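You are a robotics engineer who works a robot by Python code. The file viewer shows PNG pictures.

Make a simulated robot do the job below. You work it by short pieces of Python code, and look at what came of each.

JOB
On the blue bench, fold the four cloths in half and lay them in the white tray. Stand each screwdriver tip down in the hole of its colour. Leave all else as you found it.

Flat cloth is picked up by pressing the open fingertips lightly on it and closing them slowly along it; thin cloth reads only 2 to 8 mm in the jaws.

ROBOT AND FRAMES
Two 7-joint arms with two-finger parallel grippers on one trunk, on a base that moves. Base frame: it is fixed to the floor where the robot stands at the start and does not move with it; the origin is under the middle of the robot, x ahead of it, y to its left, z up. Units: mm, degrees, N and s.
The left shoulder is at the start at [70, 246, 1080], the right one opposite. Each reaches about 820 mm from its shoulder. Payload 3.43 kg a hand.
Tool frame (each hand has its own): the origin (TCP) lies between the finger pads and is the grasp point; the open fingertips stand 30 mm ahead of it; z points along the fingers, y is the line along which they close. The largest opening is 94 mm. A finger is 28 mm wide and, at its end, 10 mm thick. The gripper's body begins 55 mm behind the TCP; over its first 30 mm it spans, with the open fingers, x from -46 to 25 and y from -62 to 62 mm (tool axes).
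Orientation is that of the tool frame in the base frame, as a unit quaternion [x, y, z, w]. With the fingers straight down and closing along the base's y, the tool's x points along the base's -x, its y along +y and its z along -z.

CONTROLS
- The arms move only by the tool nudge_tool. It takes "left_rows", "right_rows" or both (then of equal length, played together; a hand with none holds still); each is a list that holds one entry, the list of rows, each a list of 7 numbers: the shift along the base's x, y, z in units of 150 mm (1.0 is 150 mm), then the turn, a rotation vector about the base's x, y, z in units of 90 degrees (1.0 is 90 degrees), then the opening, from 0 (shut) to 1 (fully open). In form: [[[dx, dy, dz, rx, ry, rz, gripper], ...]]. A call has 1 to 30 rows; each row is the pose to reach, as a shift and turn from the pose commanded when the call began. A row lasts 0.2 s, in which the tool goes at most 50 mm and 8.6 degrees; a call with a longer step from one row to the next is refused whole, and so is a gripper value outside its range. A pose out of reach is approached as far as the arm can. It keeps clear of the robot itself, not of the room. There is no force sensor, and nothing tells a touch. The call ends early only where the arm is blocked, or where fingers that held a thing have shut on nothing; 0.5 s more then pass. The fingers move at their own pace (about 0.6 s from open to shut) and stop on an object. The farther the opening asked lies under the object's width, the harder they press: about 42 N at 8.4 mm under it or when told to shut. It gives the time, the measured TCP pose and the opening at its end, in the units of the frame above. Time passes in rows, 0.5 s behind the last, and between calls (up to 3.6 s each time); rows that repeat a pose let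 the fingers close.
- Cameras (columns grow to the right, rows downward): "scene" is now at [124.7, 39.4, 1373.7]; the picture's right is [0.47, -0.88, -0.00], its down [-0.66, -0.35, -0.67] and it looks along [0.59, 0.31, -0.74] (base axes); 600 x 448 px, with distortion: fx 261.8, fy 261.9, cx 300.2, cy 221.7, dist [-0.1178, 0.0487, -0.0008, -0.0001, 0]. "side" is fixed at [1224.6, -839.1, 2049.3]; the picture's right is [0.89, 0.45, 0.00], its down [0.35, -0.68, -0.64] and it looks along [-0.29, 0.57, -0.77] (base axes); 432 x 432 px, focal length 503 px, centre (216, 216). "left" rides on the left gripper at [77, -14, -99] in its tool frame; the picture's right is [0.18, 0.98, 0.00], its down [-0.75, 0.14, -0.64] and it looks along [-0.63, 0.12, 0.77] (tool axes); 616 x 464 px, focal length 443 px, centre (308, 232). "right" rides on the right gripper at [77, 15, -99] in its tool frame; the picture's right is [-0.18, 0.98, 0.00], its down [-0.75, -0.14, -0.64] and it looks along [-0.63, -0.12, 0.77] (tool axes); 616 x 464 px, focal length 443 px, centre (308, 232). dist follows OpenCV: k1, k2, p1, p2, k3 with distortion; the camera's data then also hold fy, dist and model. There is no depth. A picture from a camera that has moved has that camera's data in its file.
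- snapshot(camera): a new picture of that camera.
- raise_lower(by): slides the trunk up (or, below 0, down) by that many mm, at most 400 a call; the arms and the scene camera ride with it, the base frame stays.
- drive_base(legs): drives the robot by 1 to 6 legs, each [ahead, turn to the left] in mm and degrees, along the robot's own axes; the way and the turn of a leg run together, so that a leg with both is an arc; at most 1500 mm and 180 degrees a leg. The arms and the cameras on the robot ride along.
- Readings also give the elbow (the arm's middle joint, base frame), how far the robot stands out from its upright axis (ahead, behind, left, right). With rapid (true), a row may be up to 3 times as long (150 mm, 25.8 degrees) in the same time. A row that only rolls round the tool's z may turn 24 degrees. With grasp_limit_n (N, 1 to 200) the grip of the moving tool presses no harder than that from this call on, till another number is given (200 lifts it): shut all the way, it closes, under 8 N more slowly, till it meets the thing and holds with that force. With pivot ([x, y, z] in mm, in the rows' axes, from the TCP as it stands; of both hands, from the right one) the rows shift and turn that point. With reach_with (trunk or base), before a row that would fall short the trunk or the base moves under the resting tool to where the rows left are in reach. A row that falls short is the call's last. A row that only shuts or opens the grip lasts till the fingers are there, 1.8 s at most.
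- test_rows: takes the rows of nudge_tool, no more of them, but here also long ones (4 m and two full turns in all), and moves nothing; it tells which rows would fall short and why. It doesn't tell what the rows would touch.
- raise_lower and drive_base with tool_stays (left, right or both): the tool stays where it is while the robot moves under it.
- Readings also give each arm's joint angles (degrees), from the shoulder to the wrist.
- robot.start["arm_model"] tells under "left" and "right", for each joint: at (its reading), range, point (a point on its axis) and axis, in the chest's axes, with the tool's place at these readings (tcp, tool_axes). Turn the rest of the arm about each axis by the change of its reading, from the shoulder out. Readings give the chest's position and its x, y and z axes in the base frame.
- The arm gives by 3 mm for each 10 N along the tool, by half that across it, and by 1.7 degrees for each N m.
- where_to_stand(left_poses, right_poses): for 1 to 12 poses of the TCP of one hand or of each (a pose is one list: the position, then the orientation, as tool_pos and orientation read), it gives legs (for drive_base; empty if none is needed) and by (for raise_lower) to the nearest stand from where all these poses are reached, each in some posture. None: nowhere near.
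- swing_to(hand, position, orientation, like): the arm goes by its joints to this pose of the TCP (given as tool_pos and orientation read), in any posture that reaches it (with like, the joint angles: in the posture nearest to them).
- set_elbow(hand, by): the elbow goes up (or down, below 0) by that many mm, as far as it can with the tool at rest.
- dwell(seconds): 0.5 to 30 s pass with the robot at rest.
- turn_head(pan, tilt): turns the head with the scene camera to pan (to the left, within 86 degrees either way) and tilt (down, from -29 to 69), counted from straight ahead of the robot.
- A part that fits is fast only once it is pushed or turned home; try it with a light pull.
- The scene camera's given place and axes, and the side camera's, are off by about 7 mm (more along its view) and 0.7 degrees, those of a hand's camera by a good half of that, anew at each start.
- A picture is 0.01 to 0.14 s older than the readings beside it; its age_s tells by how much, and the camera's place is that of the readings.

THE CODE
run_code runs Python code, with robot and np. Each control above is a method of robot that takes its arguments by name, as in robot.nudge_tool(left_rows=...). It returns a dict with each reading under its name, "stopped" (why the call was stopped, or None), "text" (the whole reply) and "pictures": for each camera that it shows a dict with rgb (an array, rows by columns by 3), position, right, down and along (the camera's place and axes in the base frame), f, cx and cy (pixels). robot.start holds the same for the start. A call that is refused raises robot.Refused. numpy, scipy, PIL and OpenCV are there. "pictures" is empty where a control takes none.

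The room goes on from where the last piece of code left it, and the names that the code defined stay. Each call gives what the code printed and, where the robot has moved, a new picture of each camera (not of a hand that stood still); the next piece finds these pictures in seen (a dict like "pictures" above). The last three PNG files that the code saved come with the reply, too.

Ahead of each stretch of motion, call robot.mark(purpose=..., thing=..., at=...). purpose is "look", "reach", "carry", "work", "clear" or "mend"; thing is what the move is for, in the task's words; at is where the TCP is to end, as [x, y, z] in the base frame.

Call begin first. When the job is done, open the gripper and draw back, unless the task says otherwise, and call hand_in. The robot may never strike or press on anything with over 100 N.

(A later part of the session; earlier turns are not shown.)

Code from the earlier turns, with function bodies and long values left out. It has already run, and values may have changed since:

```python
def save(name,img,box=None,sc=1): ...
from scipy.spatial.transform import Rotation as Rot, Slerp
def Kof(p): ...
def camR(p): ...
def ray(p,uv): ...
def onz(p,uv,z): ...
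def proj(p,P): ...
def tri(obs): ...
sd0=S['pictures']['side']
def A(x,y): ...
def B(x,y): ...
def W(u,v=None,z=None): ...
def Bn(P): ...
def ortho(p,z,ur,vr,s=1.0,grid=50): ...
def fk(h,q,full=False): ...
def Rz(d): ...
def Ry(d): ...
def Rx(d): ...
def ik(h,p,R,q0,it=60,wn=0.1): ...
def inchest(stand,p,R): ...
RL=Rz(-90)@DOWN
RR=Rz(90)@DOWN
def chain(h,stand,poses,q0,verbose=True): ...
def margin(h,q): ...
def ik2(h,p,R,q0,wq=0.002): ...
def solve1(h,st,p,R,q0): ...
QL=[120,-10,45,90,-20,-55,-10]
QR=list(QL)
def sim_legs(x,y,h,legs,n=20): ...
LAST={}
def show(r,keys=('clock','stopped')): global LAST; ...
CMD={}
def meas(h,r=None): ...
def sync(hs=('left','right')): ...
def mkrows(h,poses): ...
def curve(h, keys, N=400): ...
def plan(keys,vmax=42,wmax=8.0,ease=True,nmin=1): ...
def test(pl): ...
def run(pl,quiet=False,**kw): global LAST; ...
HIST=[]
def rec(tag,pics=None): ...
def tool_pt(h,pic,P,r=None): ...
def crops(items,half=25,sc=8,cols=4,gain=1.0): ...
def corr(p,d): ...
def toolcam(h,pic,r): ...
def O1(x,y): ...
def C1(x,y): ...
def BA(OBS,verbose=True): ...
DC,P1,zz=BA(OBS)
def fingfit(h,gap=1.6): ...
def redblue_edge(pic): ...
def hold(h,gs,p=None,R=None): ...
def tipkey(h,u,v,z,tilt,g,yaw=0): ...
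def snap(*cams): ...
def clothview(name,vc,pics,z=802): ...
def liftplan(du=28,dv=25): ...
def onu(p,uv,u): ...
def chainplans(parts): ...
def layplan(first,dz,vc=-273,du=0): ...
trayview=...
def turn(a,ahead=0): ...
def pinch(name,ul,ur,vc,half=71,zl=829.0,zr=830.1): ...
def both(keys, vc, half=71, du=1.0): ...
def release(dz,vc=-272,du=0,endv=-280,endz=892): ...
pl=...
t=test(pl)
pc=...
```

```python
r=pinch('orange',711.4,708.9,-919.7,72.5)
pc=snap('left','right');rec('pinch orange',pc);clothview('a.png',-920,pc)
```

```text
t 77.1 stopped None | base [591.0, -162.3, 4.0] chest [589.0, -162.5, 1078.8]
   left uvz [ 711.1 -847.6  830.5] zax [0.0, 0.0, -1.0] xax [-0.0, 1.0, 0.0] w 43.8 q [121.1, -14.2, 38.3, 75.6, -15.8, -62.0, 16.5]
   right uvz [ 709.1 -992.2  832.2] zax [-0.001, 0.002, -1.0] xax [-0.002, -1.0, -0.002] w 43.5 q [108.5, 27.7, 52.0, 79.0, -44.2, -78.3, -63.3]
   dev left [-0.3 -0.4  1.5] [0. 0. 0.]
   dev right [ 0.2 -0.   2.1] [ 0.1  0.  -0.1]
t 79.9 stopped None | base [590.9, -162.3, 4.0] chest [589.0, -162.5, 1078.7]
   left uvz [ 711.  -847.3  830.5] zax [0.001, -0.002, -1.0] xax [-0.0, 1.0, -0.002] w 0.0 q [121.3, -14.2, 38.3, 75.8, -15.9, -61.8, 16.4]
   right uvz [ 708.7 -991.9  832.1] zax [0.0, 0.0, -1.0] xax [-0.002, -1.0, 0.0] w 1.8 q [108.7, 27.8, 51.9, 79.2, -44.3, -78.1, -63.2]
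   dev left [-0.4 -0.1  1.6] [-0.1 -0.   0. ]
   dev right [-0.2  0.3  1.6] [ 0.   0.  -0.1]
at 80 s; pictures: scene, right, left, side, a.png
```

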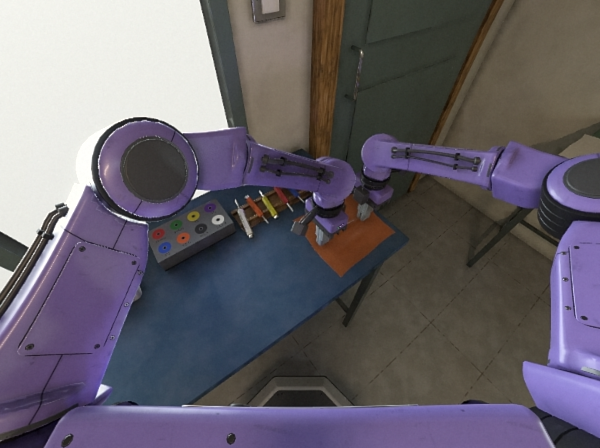

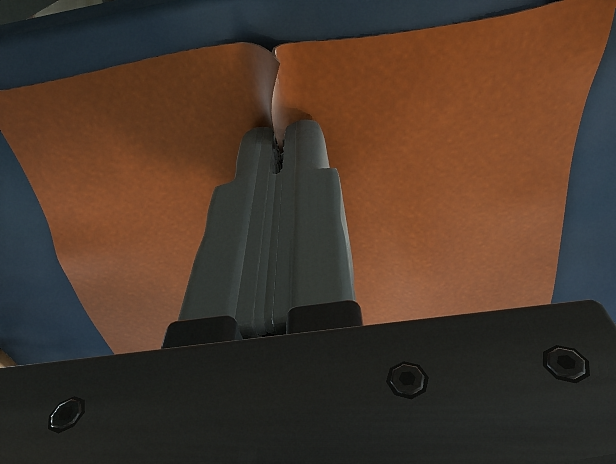

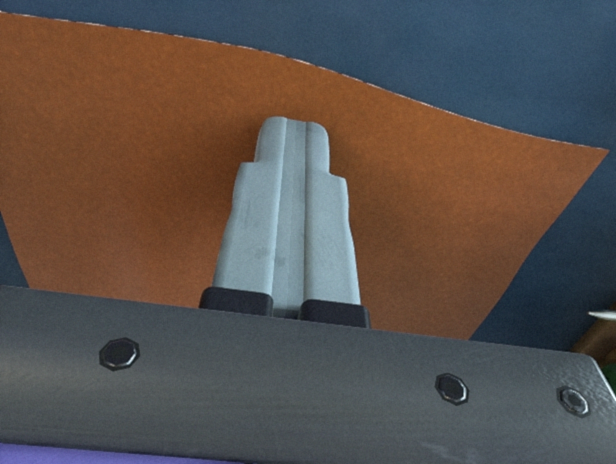

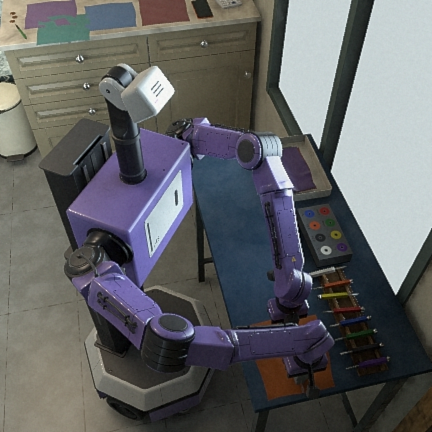

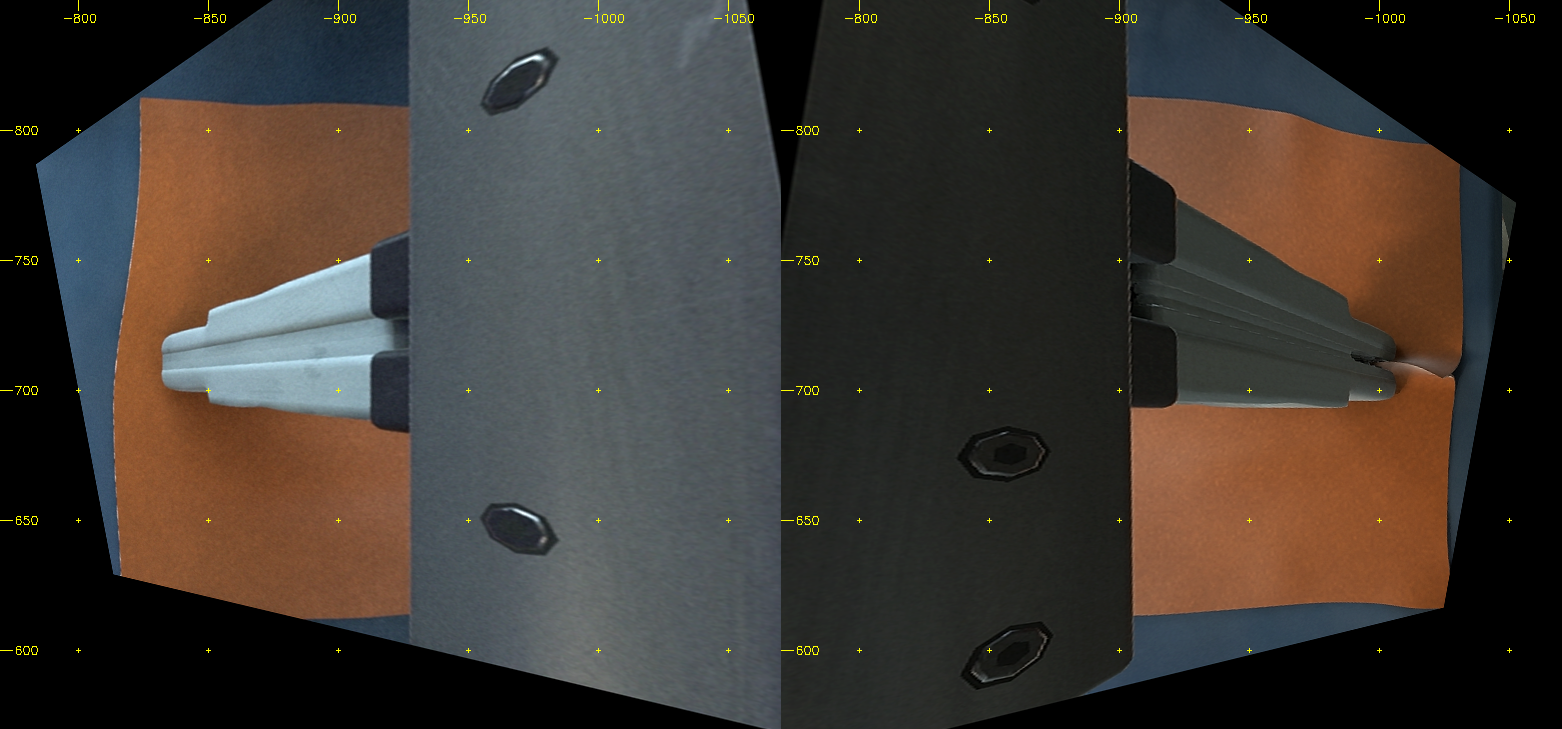

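```python
robot.mark(purpose='mend',thing='orange cloth: pinch its left end again',at=W(710.5,-848.5,829).tolist())
P=np.array([710.8,-848.5,828.3])
r=run({'left':[(P+[0,0,9],RL,0),(P+[0,0,10],RL,22),(P+[0,0,10],RL,46),(P+[0,0,6],RL,46),(P+[0,0,2.5],RL,46),(P,RL,46)]})
if 1<meas('left')[0][2]-P[2]<4:
    r=run({'left':hold('left',[42,38,34,30,26,22,18,13,7,0],P)})
pc=snap('left','right');rec('pinch orange 2',pc);clothview('a.png',-920,pc)
```

```text
t 81.7 stopped None | base [591.0, -162.3, 4.0] chest [588.9, -162.5, 1078.8]
   left uvz [ 710.1 -848.7  830.5] zax [-0.002, -0.001, -1.0] xax [-0.0, 1.0, -0.001] w 45.6 q [121.2, -14.5, 38.2, 75.5, -15.6, -61.9, 16.4]
   right uvz [ 708.7 -991.9  832.1] zax [0.0, 0.0, -1.0] xax [-0.002, -1.0, 0.0] w 1.8 q [108.6, 27.8, 51.9, 79.2, -44.3, -78.0, -63.3]
   dev left [-0.7 -0.2  2.2] [-0.   0.1  0. ]
t 84.0 stopped None | base [591.0, -162.3, 4.0] chest [588.9, -162.6, 1078.7]
   left uvz [ 710.2 -848.8  830.5] zax [-0.0, -0.004, -1.0] xax [-0.0, 1.0, -0.004] w 1.8 q [121.3, -14.4, 38.2, 75.6, -15.7, -61.6, 16.3]
   right uvz [ 708.7 -991.9  832.1] zax [0.0, 0.0, -1.0] xax [-0.002, -1.0, 0.0] w 1.8 q [108.7, 27.8, 51.9, 79.2, -44.3, -78.0, -63.3]
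   dev left [-0.6 -0.3  2.2] [-0.3  0.   0. ]
at 84 s; pictures: scene, side, a.png
```

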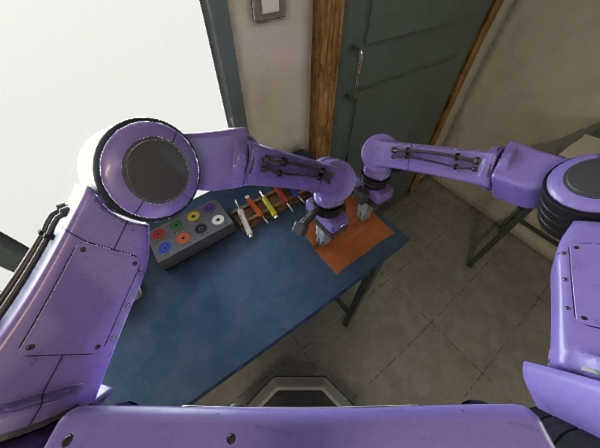

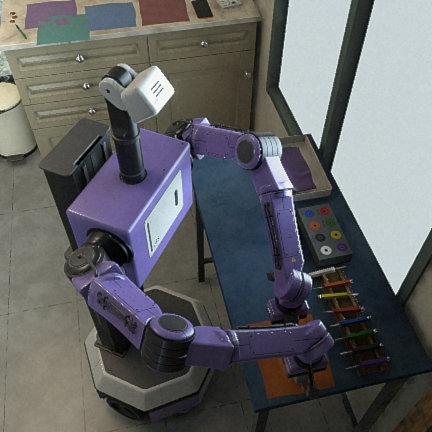

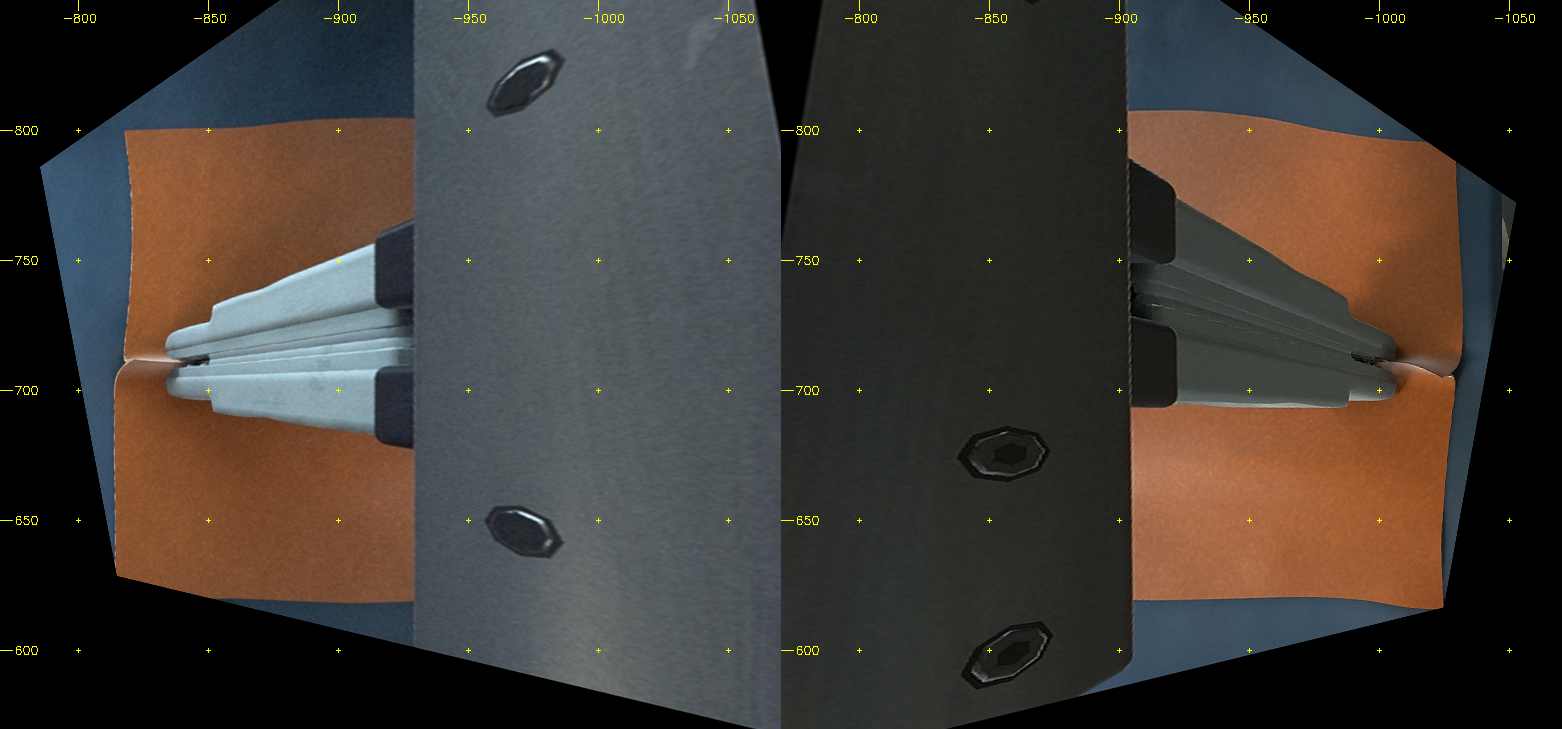

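```python
HALF=71.7
pl=plan(both([(710,886,0,0,-920,0),(704,935,0,0,-885,-11),(695,948,0,0,-820,-30)],0),vmax=25)
t=test(pl)
if 'every row' in t['text']:
    robot.mark(purpose='work',thing='orange cloth: lift it by its middle line so that it folds in half',at=W(695,-820,978).tolist())
    r=run(pl)
    pc=snap('left','right','scene');rec('lift orange',pc)
    if min(LAST['left_gripper_width'],LAST['right_gripper_width'])>1.2:
        robot.mark(purpose='carry',thing='folded orange cloth into the white tray',at=W(885,-273,852).tolist())
        r=turn(55)
        pl=layplan([(880,953,13,0,-335,12),(962,944,24,0,-282,1)],11,vc=-272,du=7)
        t=test(pl)
```

```text
11 rows: every row is in reach
t 86.8 stopped None | base [591.0, -162.3, 4.0] chest [589.7, -162.8, 1079.4]
   left uvz [ 731.  -759.2  977.7] zax [0.004, 0.001, -1.0] xax [0.5, 0.866, 0.003] w 1.8 q [139.8, 9.6, 48.6, 97.0, -17.4, -76.9, -5.8]
   right uvz [ 657.8 -882.   979.1] zax [-0.001, 0.008, -1.0] xax [-0.5, -0.866, -0.006] w 1.8 q [137.3, 28.3, 49.0, 103.4, -26.9, -84.1, -18.8]
   dev left [-0.7 -0.7 -0.3] [ 0.  -0.2  0. ]
   dev right [-0.5 -0.4 -0.4] [0.5 0.1 0. ]
t 90.3 stopped None | base [587.7, -163.4, 59.2] chest [590.0, -162.5, 1079.4]
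   left uvz [ 774.7 -334.5  977.8] zax [0.002, 0.004, -1.0] xax [-0.422, 0.906, 0.003] w 1.8 q [139.7, 9.5, 48.6, 96.9, -17.3, -76.9, -5.9]
   right uvz [ 833.3 -464.9  979.6] zax [-0.007, 0.002, -1.0] xax [0.421, -0.907, -0.005] w 1.8 q [137.4, 28.3, 48.9, 103.4, -26.8, -84.1, -18.8]
22 rows: every row is in reach
at 90 s; pictures: scene, right, left, side
```

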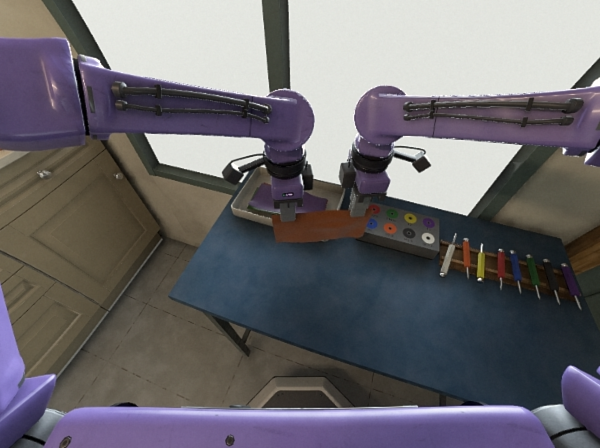

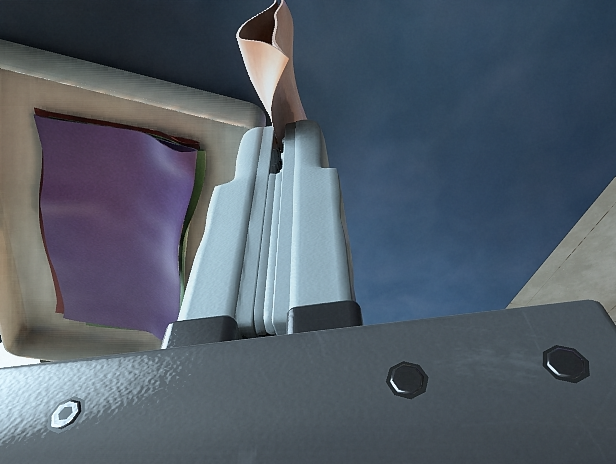

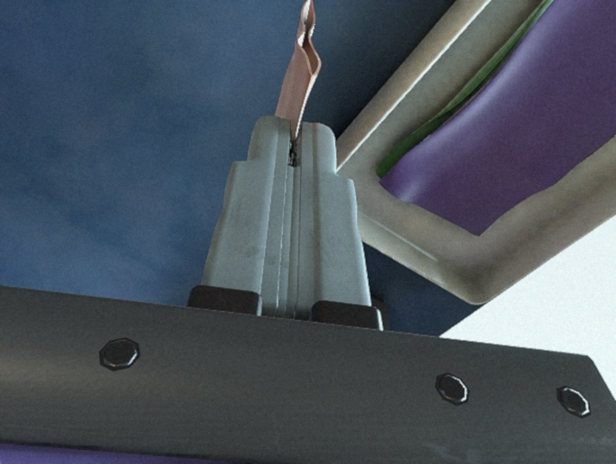

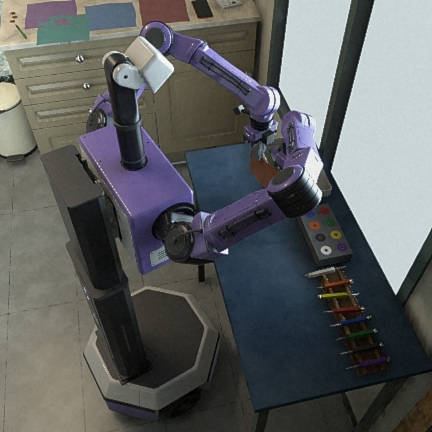

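```python
rec('turned back orange')
pl=layplan([(880,953,13,0,-335,12),(962,944,24,0,-282,1)],10,vc=-272,du=5)
r=run(pl)
pc=snap('left','right');rec('laid orange',pc);trayview('a.png',pc,812)
```

```text
t 95.4 stopped None | base [587.7, -163.4, 59.1] chest [589.5, -162.2, 1078.8]
   left uvz [ 879.7 -200.5  851.8] zax [0.568, -0.002, -0.823] xax [0.006, 1.0, 0.002] w 1.8 q [128.1, 15.1, 27.8, 99.8, -90.4, -21.5, -15.9]
   right uvz [ 877.3 -343.2  853.2] zax [0.573, 0.004, -0.82] xax [0.007, -1.0, -0.001] w 1.8 q [130.6, -11.9, 34.2, 94.2, -68.3, -50.1, 35.7]
   dev left [-0.1 -0.2  0.2] [ 0.1  0.4 -0.3]
   dev right [-0.5  0.5  0.1] [0.  0.1 0.4]
at 95 s; pictures: scene, right, left, side, a.png
```

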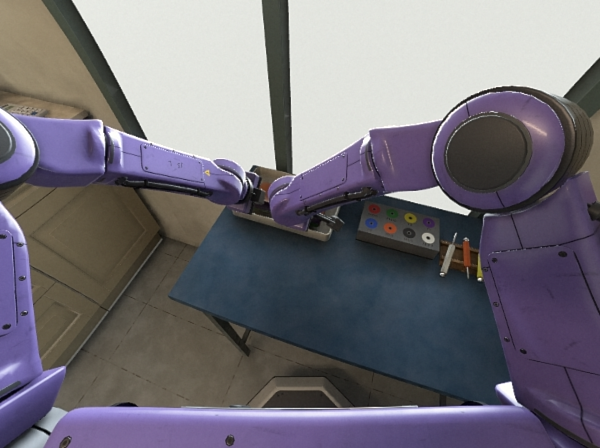

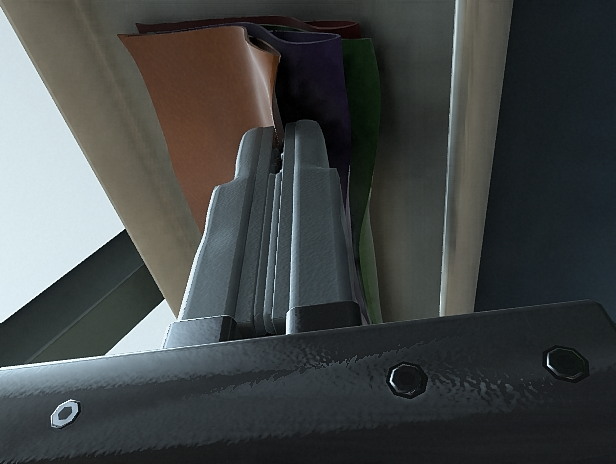

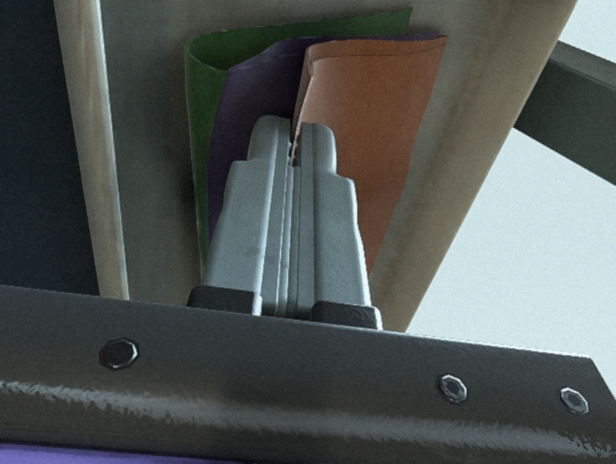

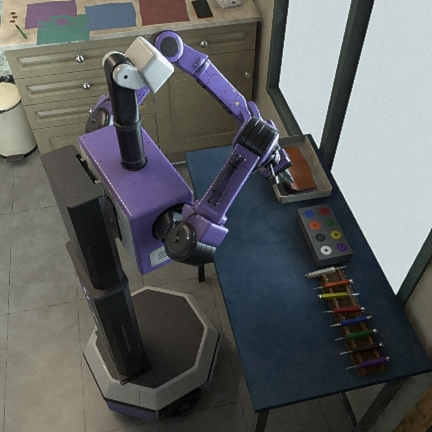

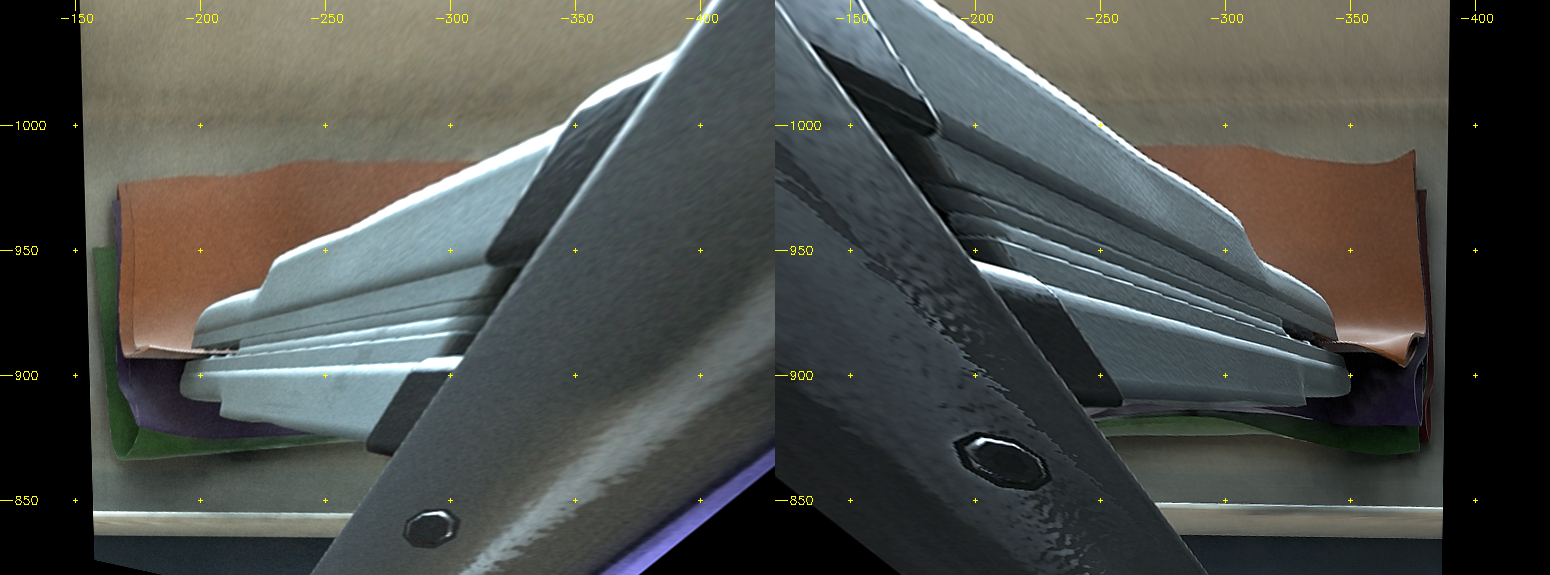

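```python
robot.mark(purpose='clear',thing='orange cloth',at=W(830,-280,922).tolist())
r=run(release(11,du=5,endz=895))
pc=snap('left','right');rec('released orange',pc);trayview('a.png',pc,813)
```

```text
t 97.3 stopped None | base [587.7, -163.4, 59.1] chest [589.4, -161.9, 1078.5]
   left uvz [ 831.5 -208.   922.2] zax [0.408, -0.006, -0.913] xax [0.003, 1.0, -0.005] w 28.5 q [137.8, 23.9, 34.9, 105.9, -56.6, -42.4, -37.7]
   right uvz [ 829.6 -351.2  923.8] zax [0.406, -0.001, -0.914] xax [0.002, -1.0, 0.002] w 28.8 q [137.8, -0.6, 44.9, 99.7, -49.4, -61.4, 23.8]
   dev left [-0.3  0.3 -0.2] [-0.3 -0.1 -0.2]
   dev right [-0.2  0.5 -0.1] [-0.1  0.   0.1]
at 97 s; pictures: scene, right, left, side, a.png
```

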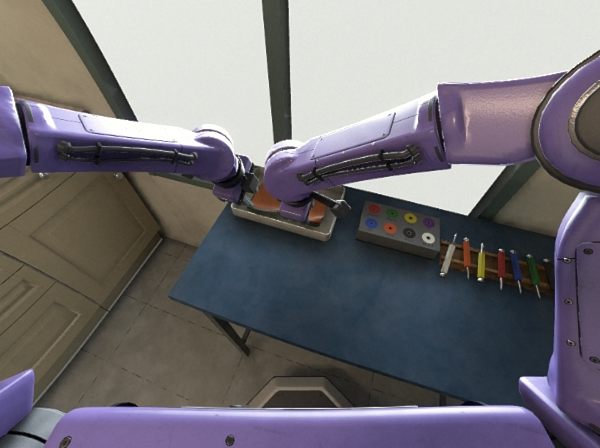

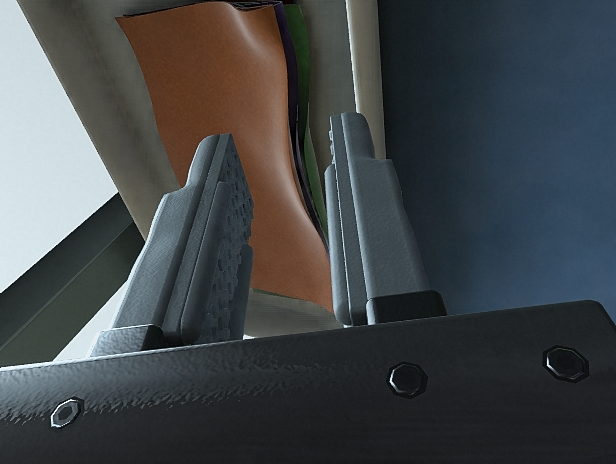

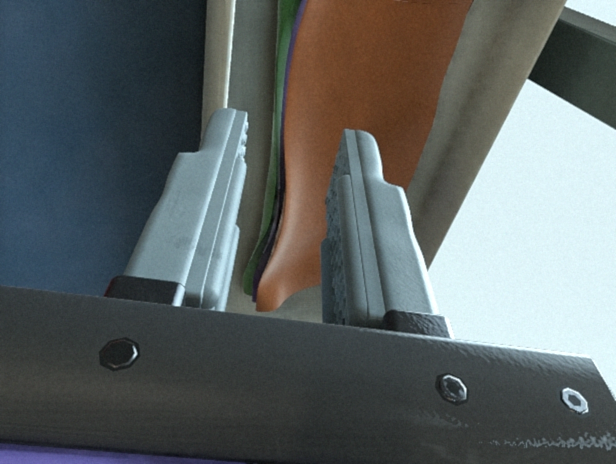

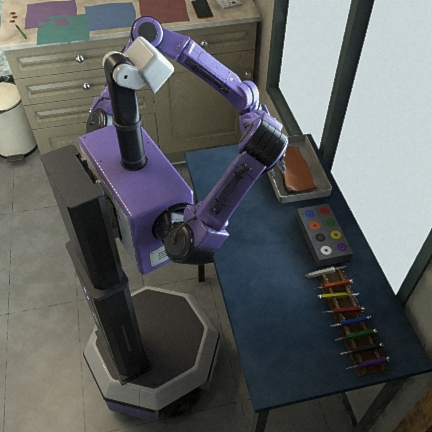

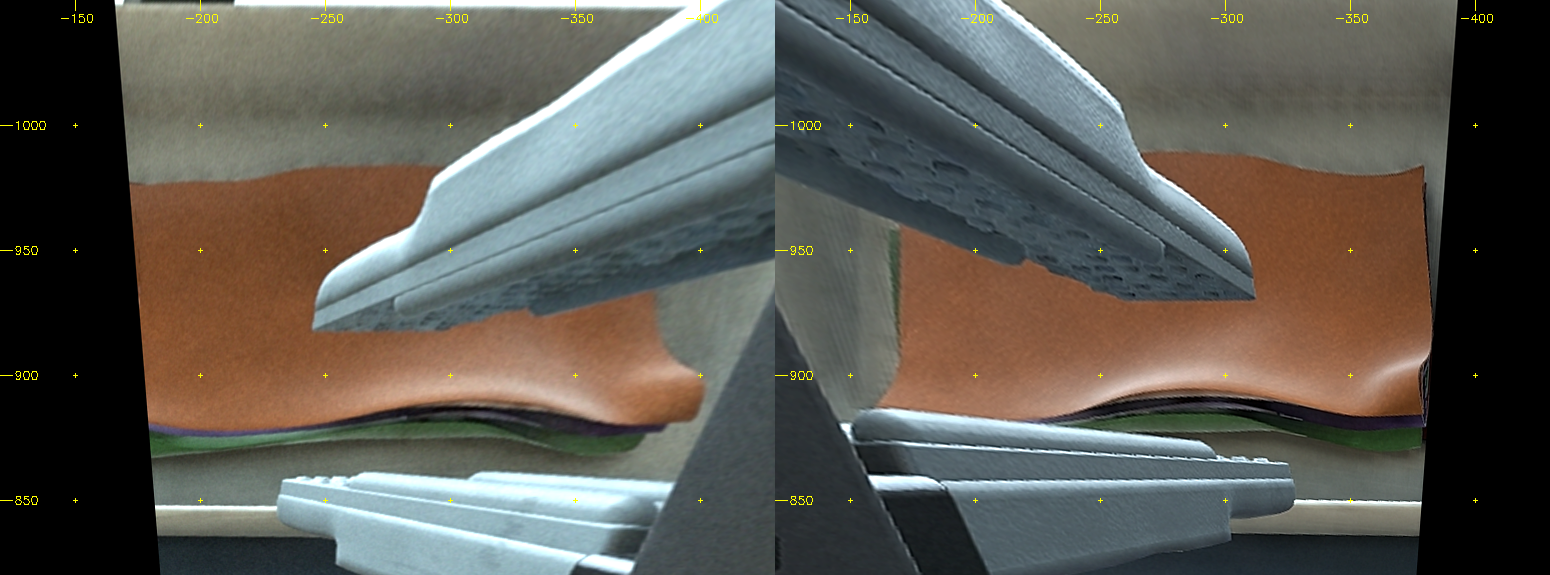

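```python
H={x['tag']:x for x in HIST};print(list(H))
lt=corr(H['turned orange']['pics']['left'],DC['left'])
save('a.png',np.clip(ortho(lt,823,(810,980),(-1020,-680),4.5,grid=20)*1.4,0,255).astype(np.uint8))
scs=[corr(H[k]['pics']['scene'],DC['scene']) for k in('turned','turned orange','turned back orange')]
save('b.png',np.vstack([np.clip(ortho(p,823,(810,980),(-1020,-680),2.6,grid=20)*1.4,0,255).astype(np.uint8) for p in (scs[1],scs[2],corr(sd0,DC['side']))]))
```

```text
['hover red', 'low red', 'pinch red', 'lift red', 'midlay red', 'laid red', 'released red', 'hover green', 'pinch green', 'lift green', 'laid green', 'released green', 'turned', 'hover purple', 'pinch purple', 'lift purple', 'laid purple', 'released purple', 'turned orange', 'hover orange', 'pinch orange', 'pinch orange 2', 'lift orange', 'turned back orange', 'laid orange', 'released orange']
at 97 s; pictures: a.png, b.png
```

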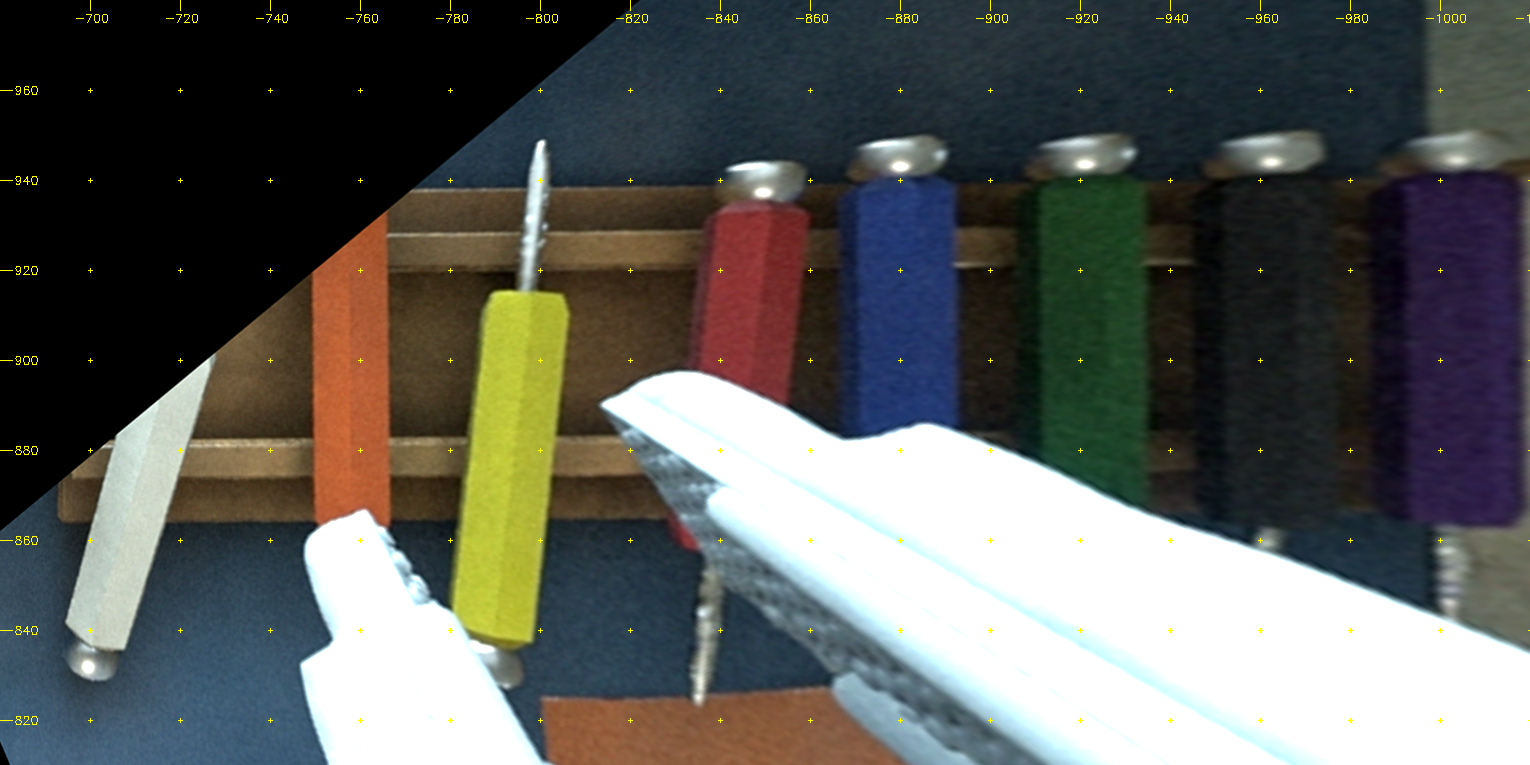

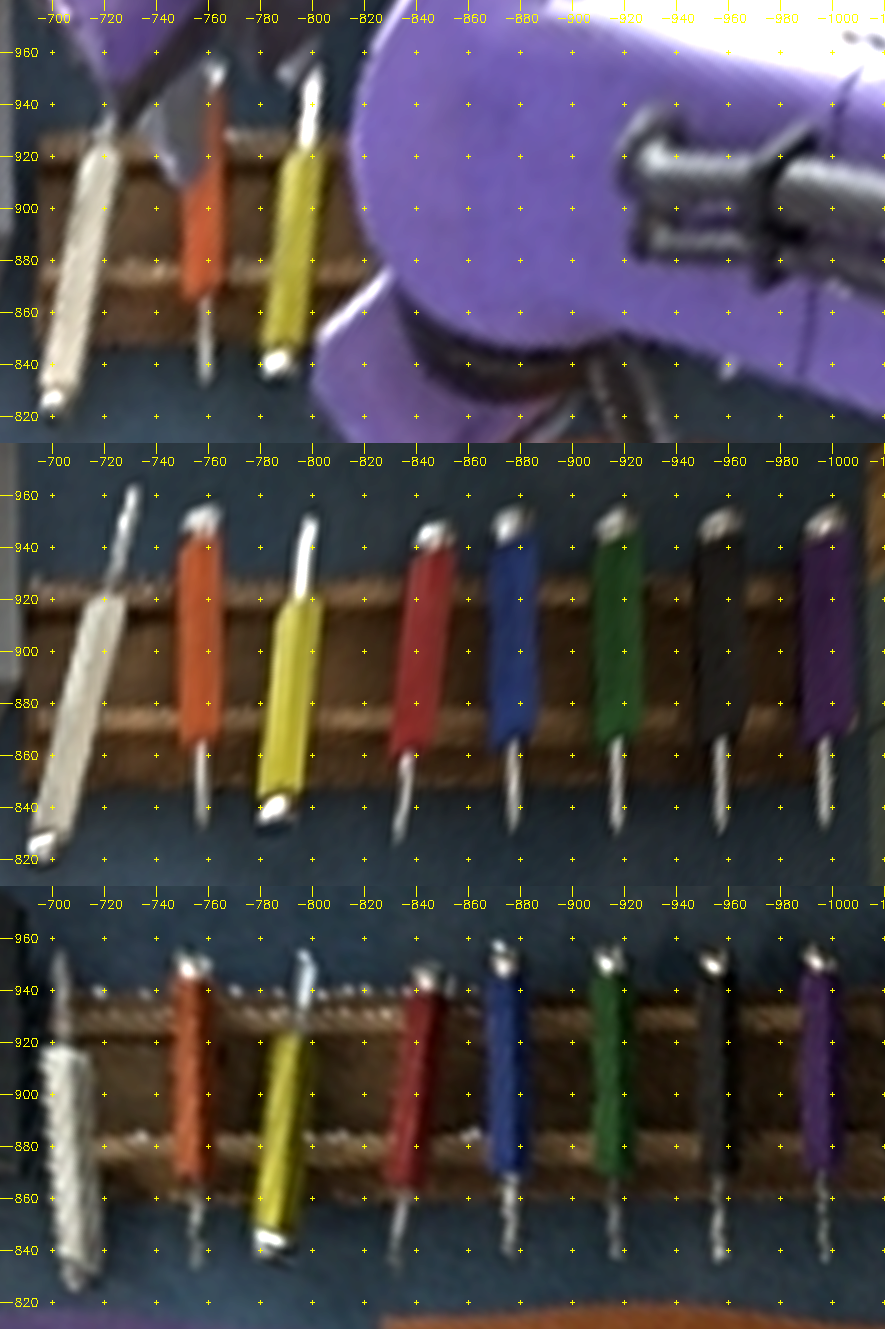

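```python
R0=np.array([[1,0,0],[0,-1,0],[0,0,-1.]])
def RT(yaw,th): return Rz(yaw)@Ry(th)@R0
AL=20
HOLE={'red':(951.5,-506),'green':(951.5,-554.3),'yellow':(951.5,-602.6),'purple':(951.5,-651),'blue':(902,-506.5),'orange':(902,-554.6),'black':(902,-602.7),'white':(902,-651)}
SD={'red':(898,-842,-5),'green':(902,-918,0),'purple':(902,-998,0),'blue':(902,-878,0),'orange':(902,-758,0),'black':(902,-958,0)}
def tcp_for(g,R,dz=22): return np.array(g,float)-dz*R[:,2]
st=(344.5,-505,18.8,1079)
def chain2(h,st,poses,q0,n=8):
    q=np.array(q0,float);lo=q.copy();hi=q.copy()
    for p,R in poses:
        pc_,Rc=inchest(st,p,R);t,Rt=fk(h,q);sl=Slerp([0,1],Rot.from_matrix([Rt,Rc]));mx=0;me=0
        for s in np.linspace(0,1,n+1)[1:]:
            q1,e=ik2(h,t+(pc_-t)*s,sl(s).as_matrix(),q,wq=0.02);mx=max(mx,np.abs(q1-q).max());me=max(me,e);q=q1
        P=fk(h,q,True)[2]
        print(np.array(p),'q',q,'step %.0f err %.1f'%(mx,me),'elbow',Rz(st[2])@P[3]+[st[0],st[1],st[3]])
    return q
for psi in(0,30,55):
    print('psi',psi);q=LAST['right_joint angles']
    for c in('red','purple','black'):
        u,v,y=SD[c];Rp=RT(y,AL);Ri=RT(psi,AL-90)
        q=chain2('right',st,[(tcp_for((u,v,824),Rp),Rp),(tcp_for((*HOLE[c],925),Ri),Ri),(tcp_for((*HOLE[c],884),Ri),Ri)],q)
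```

```text
psi 0
[ 905.5 -842.7  844.7] q [ 129.6   73.5   32.    84.9  -33.1 -109.  -118.8] step 21 err 0.0 elbow [ 664.1 -944.9 1121.7]
[ 930.8 -506.   932.5] q [ 116.8   37.6   48.1  124.5 -122.9 -102.3  -26.3] step 17 err 0.0 elbow [ 754.8 -793.5 1171.1]
[ 930.8 -506.   891.5] q [ 111.4   35.1   45.8  121.8 -127.1 -103.   -21.7] step 1 err 0.0 elbow [ 764.6 -779.5 1151. ]
[ 909.5 -998.   844.7] q [ 121.9   79.5   39.6   63.   -37.  -118.1 -142. ] step 25 err 0.0 elbow [ 649.4 -958.3 1097.6]
[ 930.8 -651.   932.5] q [ 123.3   77.9   38.5  138.  -148.5  -86.3  -52.1] step 23 err 0.0 elbow [ 654.5 -954.5 1103. ]
[ 930.8 -651.   891.5] q [ 122.9   71.    29.9  135.  -154.2  -86.7  -41.2] step 2 err 0.0 elbow [ 675.9 -936.3 1116.4]
[ 909.5 -958.   844.7] q [ 121.2   80.4   43.    70.4  -37.5 -118.9 -134.3] step 26 err 0.0 elbow [ 646.7 -960.3 1095.9]
[ 881.3 -602.7  932.5] q [ 117.4   65.4   43.7  143.7 -137.2 -105.1  -35.3] step 23 err 3.3 elbow [ 698.3 -913.8 1124. ]
[ 881.3 -602.7  891.5] q [ 111.1   61.8   41.2  140.5 -143.  -106.   -29.1] step 1 err 0.0 elbow [ 713.  -899.3 1113.8]
psi 30
[ 905.5 -842.7  844.7] q [ 129.6   73.5   32.    84.9  -33.1 -109.  -118.8] step 21 err 0.0 elbow [ 664.1 -944.9 1121.7]
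[ 933.6 -516.3  932.5] q [ 110.6   65.8   52.5  130.1 -160.8  -56.2  -66.4] step 22 err 0.0 elbow [ 702.3 -911.9 1111.8]
[ 933.6 -516.3  891.5] q [  37.2   65.   123.3  127.3 -164.   -56.1  -93.2] step 16 err 0.1 elbow [ 666.4 -921.5  973.5]
[ 909.5 -998.   844.7] q [  51.2   81.2  126.4   63.   -44.7 -134.  -131.4] step 23 err 0.0 elbow [ 641.7 -962.3 1050.3]
[ 933.6 -661.3  932.5] q [  79.7   99.5   83.5  133.8 -163.7  -28.   -95.6] step 34 err 0.1 elbow [ 565.5 -996.7 1079.2]
[ 933.6 -661.3  891.5] q [ 142.8  112.7   20.3  130.9 -152.7  -30.  -124.3] step 10 err 0.0 elbow [ 539.7 -984.9  980.7]
[ 909.5 -958.   844.7] q [ 118.1   80.9   46.9   70.4  -37.9 -119.9 -133.7] step 27 err 0.0 elbow [ 646.  -960.8 1092.9]
[ 884.1 -613.   932.5] q [ 151.7  120.4   15.1  143.9 -147.2  -49.2 -123.8] step 20 err 0.0 elbow [ 533.  -969.   942.6]
[ 884.1 -613.   891.5] q [ 152.4  131.1    9.   140.6 -151.7  -45.3 -134.6] step 2 err 0.0 elbow [ 504.  -944.6  900. ]
psi 55
[ 905.5 -842.7  844.7] q [ 129.6   73.5   32.    84.9  -33.1 -109.  -118.8] step 21 err 0.0 elbow [ 664.1 -944.9 1121.7]
[ 939.6 -522.9  932.5] q [  98.1   76.8   67.1  121.3 -145.4  -12.  -122.4] step 33 err 0.1 elbow [ 667.1 -946.5 1080.7]
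[ 939.6 -522.9  891.5] q [  64.9   75.8   95.9  118.7 -148.6  -11.9 -127.5] step 4 err 0.0 elbow [ 664.7 -945.  1039.7]
[ 909.5 -998.   844.7] q [  73.    82.5   99.9   63.   -42.8 -129.  -134.7] step 40 err 0.0 elbow [ 643.1 -962.6 1064.5]
[ 939.6 -667.9  932.5] q [  18.8  105.   139.2  119.  -164.    17.5 -118.1] step 151 err 22.3 elbow [ 584.7 -984.1 1139.5]
[ 939.6 -667.9  891.5] q [  12.1  100.8  140.6  116.4 -155.1   18.  -132. ] step 6 err 0.0 elbow [ 596.9 -983.3 1119. ]
[ 909.5 -958.   844.7] q [ -66.   147.   130.3   62.5 -164.    89.6  -78.9] step 26 err 79.8 elbow [ 753.6 -812.5 1155.3]
[ 890.1 -619.6  932.5] q [  31.9  103.7  127.5  131.6 -145.8    4.4 -131.9] step 18 err 5.7 elbow [ 574.1 -990.  1127.6]
[ 890.1 -619.6  891.5] q [  49.8   97.9  104.6  128.8 -139.     4.  -146.2] step 4 err 0.0 elbow [ 579.9 -992.1 1092.3]
at 97 s; pictures: none, as the robot has not moved
```

```python
AL=22
for hd,psi in((18.8,8),(8,0)):
    st=(344.5,-505,hd,1079)
    print('hd',hd,'psi',psi);q=LAST['right_joint angles'];Ri=RT(psi,AL-90)
    for c in('red','yellow','purple','black','white'):
        if c in SD: u,v,y=SD[c];Rp=RT(y,AL);z=824;mid=[]
        elif c=='yellow': u,v,z=897,-794,824;Rp=RT(174.3,AL);mid=[(np.array([860,-730,930]),RT(-90,-20))]
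        else: u,v,z=875,-707,826;Rp=RT(172,AL+19);mid=[(np.array([840,-690,930]),RT(-90,-20))]
        print(c);q=chain2('right',st,mid+[(tcp_for((u,v,z),Rp),Rp)]+mid+[(tcp_for((*HOLE[c],925),Ri),Ri),(tcp_for((*HOLE[c],884),Ri),Ri)],q)
```

```text
hd 18.8 psi 8
red
[ 906.2 -842.7  844.4] q [ 127.2   72.    33.2   82.7  -30.4 -110.7 -119. ] step 21 err 0.0 elbow [ 670.4 -939.7 1122.8]
[ 931.3 -508.8  933.2] q [ 115.8   46.1   49.7  127.5 -133.1  -91.   -38.9] step 15 err 0.0 elbow [ 745.  -832.7 1156.2]
[ 931.3 -508.8  892.2] q [ 110.3   43.8   47.6  125.  -138.5  -91.7  -34.2] step 1 err 0.0 elbow [ 755.  -820.2 1138.1]
yellow
[ 860 -730  930] q [ 133.9   71.2   46.6  117.9  -45.3 -125.    13.2] step 14 err 0.0 elbow [ 666.8 -937.6 1143.3]
[ 888.8 -793.2  844.4] q [132.  105.6  42.3 125.6 -92.3 -91.   77.8] step 10 err 0.0 elbow [ 554.2 -994.  1023.6]
[ 860 -730  930] q [ 133.8   71.3   46.8  117.9  -45.3 -125.1   13.3] step 10 err 0.0 elbow [ 666.9 -937.7 1142.9]
[ 931.3 -605.4  933.2] q [ 122.9   71.1   40.4  136.4 -147.3  -79.5  -54.2] step 15 err 0.0 elbow [ 677.  -934.6 1121.1]
[ 931.3 -605.4  892.2] q [ 119.8   65.9   35.   133.6 -154.1  -79.9  -45.1] step 1 err 0.0 elbow [ 694.1 -917.9 1124.4]
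purple
[ 910.2 -998.   844.4] q [ 116.6   77.9   43.9   60.3  -34.9 -120.6 -141.5] step 25 err 0.0 elbow [ 657.4 -953.  1096.4]
[ 931.3 -653.8  933.2] q [ 125.5   87.4   38.3  138.5 -153.   -70.8  -69.1] step 23 err 0.0 elbow [ 620.  -975.9 1078.6]
[ 931.3 -653.8  892.2] q [ 120.1   83.1   35.1  135.7 -162.   -70.4  -59.9] step 1 err 0.0 elbow [ 635.7 -967.4 1084. ]
black
[ 910.2 -958.   844.4] q [ 114.8   79.2   49.1   68.   -35.6 -121.9 -133.4] step 24 err 0.0 elbow [ 653.6 -955.8 1093.5]
[ 881.8 -605.5  933.2] q [ 125.9   71.2   35.8  144.  -145.7  -88.2  -48.3] step 26 err 7.5 elbow [ 674.  -936.5 1124. ]
[ 881.8 -605.5  892.2] q [ 124.6   65.5   27.7  142.4 -152.9  -89.1  -38.2] step 2 err 0.0 elbow [ 690.5 -919.6 1132.8]
white
[ 840 -690  930] q [ 139.8   61.8   39.6  120.6  -43.1 -115.6   14.9] step 18 err 0.0 elbow [ 679.7 -911.  1181.7]
[ 860.7 -705.   842.6] q [ 134.6   93.5   25.   141.4 -123.7  -88.1  113.7] step 19 err 0.0 elbow [ 597.9 -984.9 1056.5]
[ 840 -690  930] q [ 138.9   62.3   40.7  120.6  -43.1 -116.5   15.4] step 19 err 0.0 elbow [ 680.2 -912.  1178.8]
[ 881.8 -653.8  933.2] q [ 159.6   60.7   -2.6  144.  -154.7  -72.8  -39. ] step 22 err 20.0 elbow [ 644.2 -930.6 1200.3]
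[ 881.8 -653.8  892.2] q [ 148.9   53.9   -2.3  144.  -161.   -79.7  -24.4] step 3 err 3.9 elbow [ 672.5 -901.3 1209. ]
hd 8 psi 0
red
[ 906.2 -842.7  844.4] q [ 108.6   52.4   49.6   70.8  -25.4 -110.5 -121.8] step 22 err 0.0 elbow [ 666.7 -925.9 1123.1]
[ 931.1 -506.   933.2] q [ 109.1   25.9   58.7  113.7 -124.   -95.2  -36.1] step 15 err 0.0 elbow [ 721.5 -805.2 1153.4]
[ 931.1 -506.   892.2] q [ 104.6   23.9   56.1  111.4 -128.6  -95.3  -32.4] step 1 err 0.0 elbow [ 728.5 -795.2 1132.2]
yellow
[ 860 -730  930] q [ 121.6   51.5   57.2  107.2  -45.6 -116.4    6. ] step 12 err 0.0 elbow [ 654.2 -923.2 1170.1]
[ 888.8 -793.2  844.4] q [116.5  76.8  51.3 117.2 -89.  -74.7  79.9] step 12 err 0.0 elbow [  573.  -1000.9  1102.1]
[ 860 -730  930] q [ 120.9   51.8   58.   107.2  -45.7 -117.     6.3] step 12 err 0.0 elbow [ 654.4 -923.9 1167.9]
[ 931.1 -602.6  933.2] q [ 113.1   45.2   52.5  124.8 -135.3  -87.5  -42.6] step 13 err 0.0 elbow [ 682.3 -896.7 1149.4]
[ 931.1 -602.6  892.2] q [ 107.9   43.    50.4  122.3 -140.8  -88.   -38. ] step 1 err 0.0 elbow [ 693.1 -887.1 1130.9]
purple
[ 910.2 -998.   844.4] q [ 104.    54.4   46.5   47.2  -24.7 -116.7 -147.4] step 23 err 0.0 elbow [ 662.5 -934.1 1104.2]
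[ 931.1 -651.   933.2] q [ 107.    59.2   58.2  128.3 -142.7  -82.9  -53.4] step 23 err 0.0 elbow [ 646.2 -949.3 1113.9]
[ 931.1 -651.   892.2] q [ 104.    56.2   53.6  125.8 -148.9  -82.6  -47.2] step 1 err 0.0 elbow [ 657.6 -939.1 1106. ]
black
[ 910.2 -958.   844.4] q [ 104.5   56.1   51.2   55.8  -27.8 -117.  -139.3] step 19 err 0.0 elbow [ 657.3 -939.4 1106.4]
[ 881.6 -602.7  933.2] q [ 103.6   51.3   61.9  134.1 -134.5  -99.8  -42.3] step 21 err 0.0 elbow [ 674.2 -919.  1113. ]
[ 881.6 -602.7  892.2] q [  98.8   49.1   58.6  131.4 -140.9  -99.6  -38.2] step 1 err 0.0 elbow [ 682.6 -910.4 1096. ]
white
[ 840 -690  930] q [ 113.7   49.3   67.5  109.7  -42.7 -123.2   17.1] step 15 err 0.0 elbow [ 670.4 -911.5 1153.2]
[ 860.7 -705.   842.6] q [  96.5   70.2   64.8  132.5 -119.7  -84.9  117.1] step 19 err 0.0 elbow [ 607.4 -982.5 1080.7]
[ 840 -690  930] q [ 112.3   49.7   69.2  109.7  -42.6 -124.6   18. ] step 19 err 0.0 elbow [ 671.1 -912.6 1148.6]
[ 881.6 -651.   933.2] q [ 105.6   63.3   58.6  138.  -142.   -91.5  -49.9] step 16 err 0.0 elbow [ 632.2 -962.9 1105.3]
[ 881.6 -651.   892.2] q [ 102.8   60.    53.1  135.2 -148.7  -91.3  -43.8] step 1 err 0.0 elbow [ 644.9 -952.5 1098.4]
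at 97 s; pictures: none, as the robot has not moved
```

```python
robot.mark(purpose='reach',thing='red screwdriver',at=W(906,-843,845).tolist())
r=turn(-11)
pc=snap('left','right','scene');rec('turned sd',pc)
Rp=RT(-5,AL)
kr=[(np.array([872,-660,928]),RT(-50,8),26),(tcp_for((898,-842,824+48),Rp),Rp,24)]
RLp=RT(112,50)
kl=[(np.array([845,-315,935]),Slerp([0,1],Rot.from_matrix([CMD['left'][1],RLp]))(0.55).as_matrix(),70),(np.array([826,-318,935]),RLp,94)]
pl=plan({'left':kl,'right':kr})
t=test(pl)
```

```text
t 98.6 stopped None | base [588.4, -162.0, 48.1] chest [589.2, -161.9, 1078.6]
   left uvz [ 879.4 -306.   921.8] zax [0.398, -0.079, -0.914] xax [0.195, 0.981, 0.001] w 28.5 q [137.8, 23.5, 34.9, 105.7, -56.6, -42.5, -37.6]
   right uvz [ 850.2 -445.9  924.5] zax [0.397, -0.078, -0.915] xax [-0.188, -0.982, 0.002] w 28.8 q [137.8, -0.6, 44.9, 99.6, -49.3, -61.5, 23.7]
15 rows: every row is in reach
at 99 s; pictures: scene, right, left, side
```

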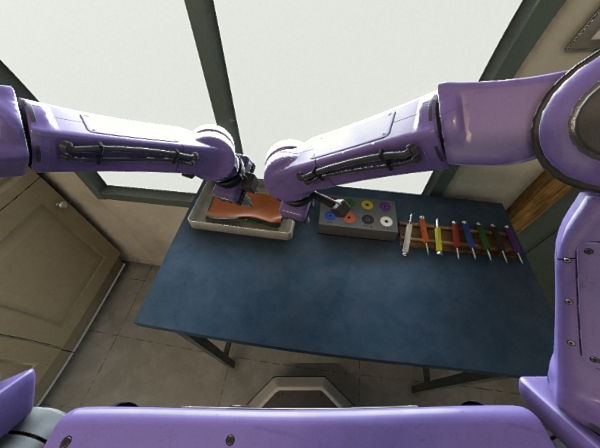

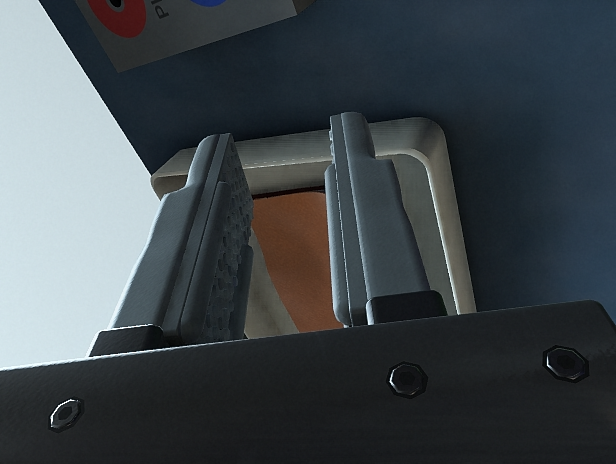

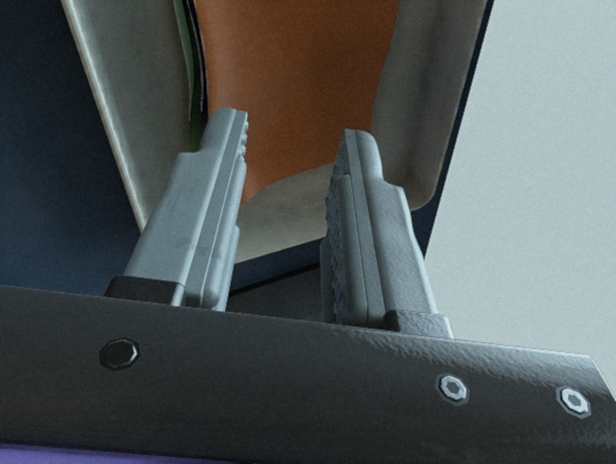

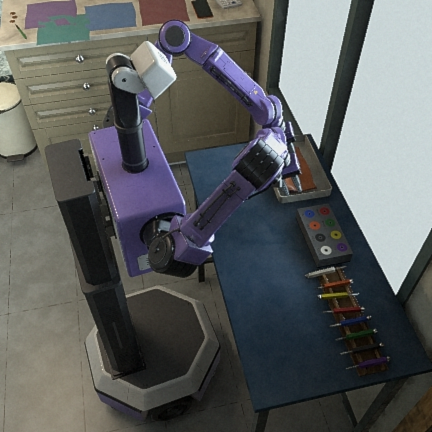

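```python
r=run(pl)
pc=snap('left','right');rec('hover red sd',pc)
def rackview(name,pic,vc,z=824,h='right',g=1.4):
    save(name,np.clip(ortho(corr(pic,DC[h]),z,(800,970),(vc-110,vc+110),5,grid=10 if False else 20)*g,0,255).astype(np.uint8))
rackview('a.png',pc['right'],-850)
```

```text
t 102.1 stopped None | base [588.4, -162.0, 48.1] chest [589.6, -162.5, 1079.3]
   left uvz [ 825.9 -318.2  935.5] zax [0.29, -0.706, -0.646] xax [-0.243, 0.599, -0.764] w 92.5 q [124.0, 56.1, 46.9, 112.7, -25.5, -36.8, -47.9]
   right uvz [ 905.8 -843.5  892.5] zax [-0.373, 0.034, -0.927] xax [0.924, -0.08, -0.375] w 25.8 q [112.9, 53.8, 52.1, 72.0, -21.4, -119.3, -115.6]
   dev left [-0.1 -0.2  0.5] [ 0.3 -0.   0.2]
   dev right [-0.4 -0.8  0.1] [ 0.1 -0.   0. ]
at 102 s; pictures: scene, right, left, side, a.png
```

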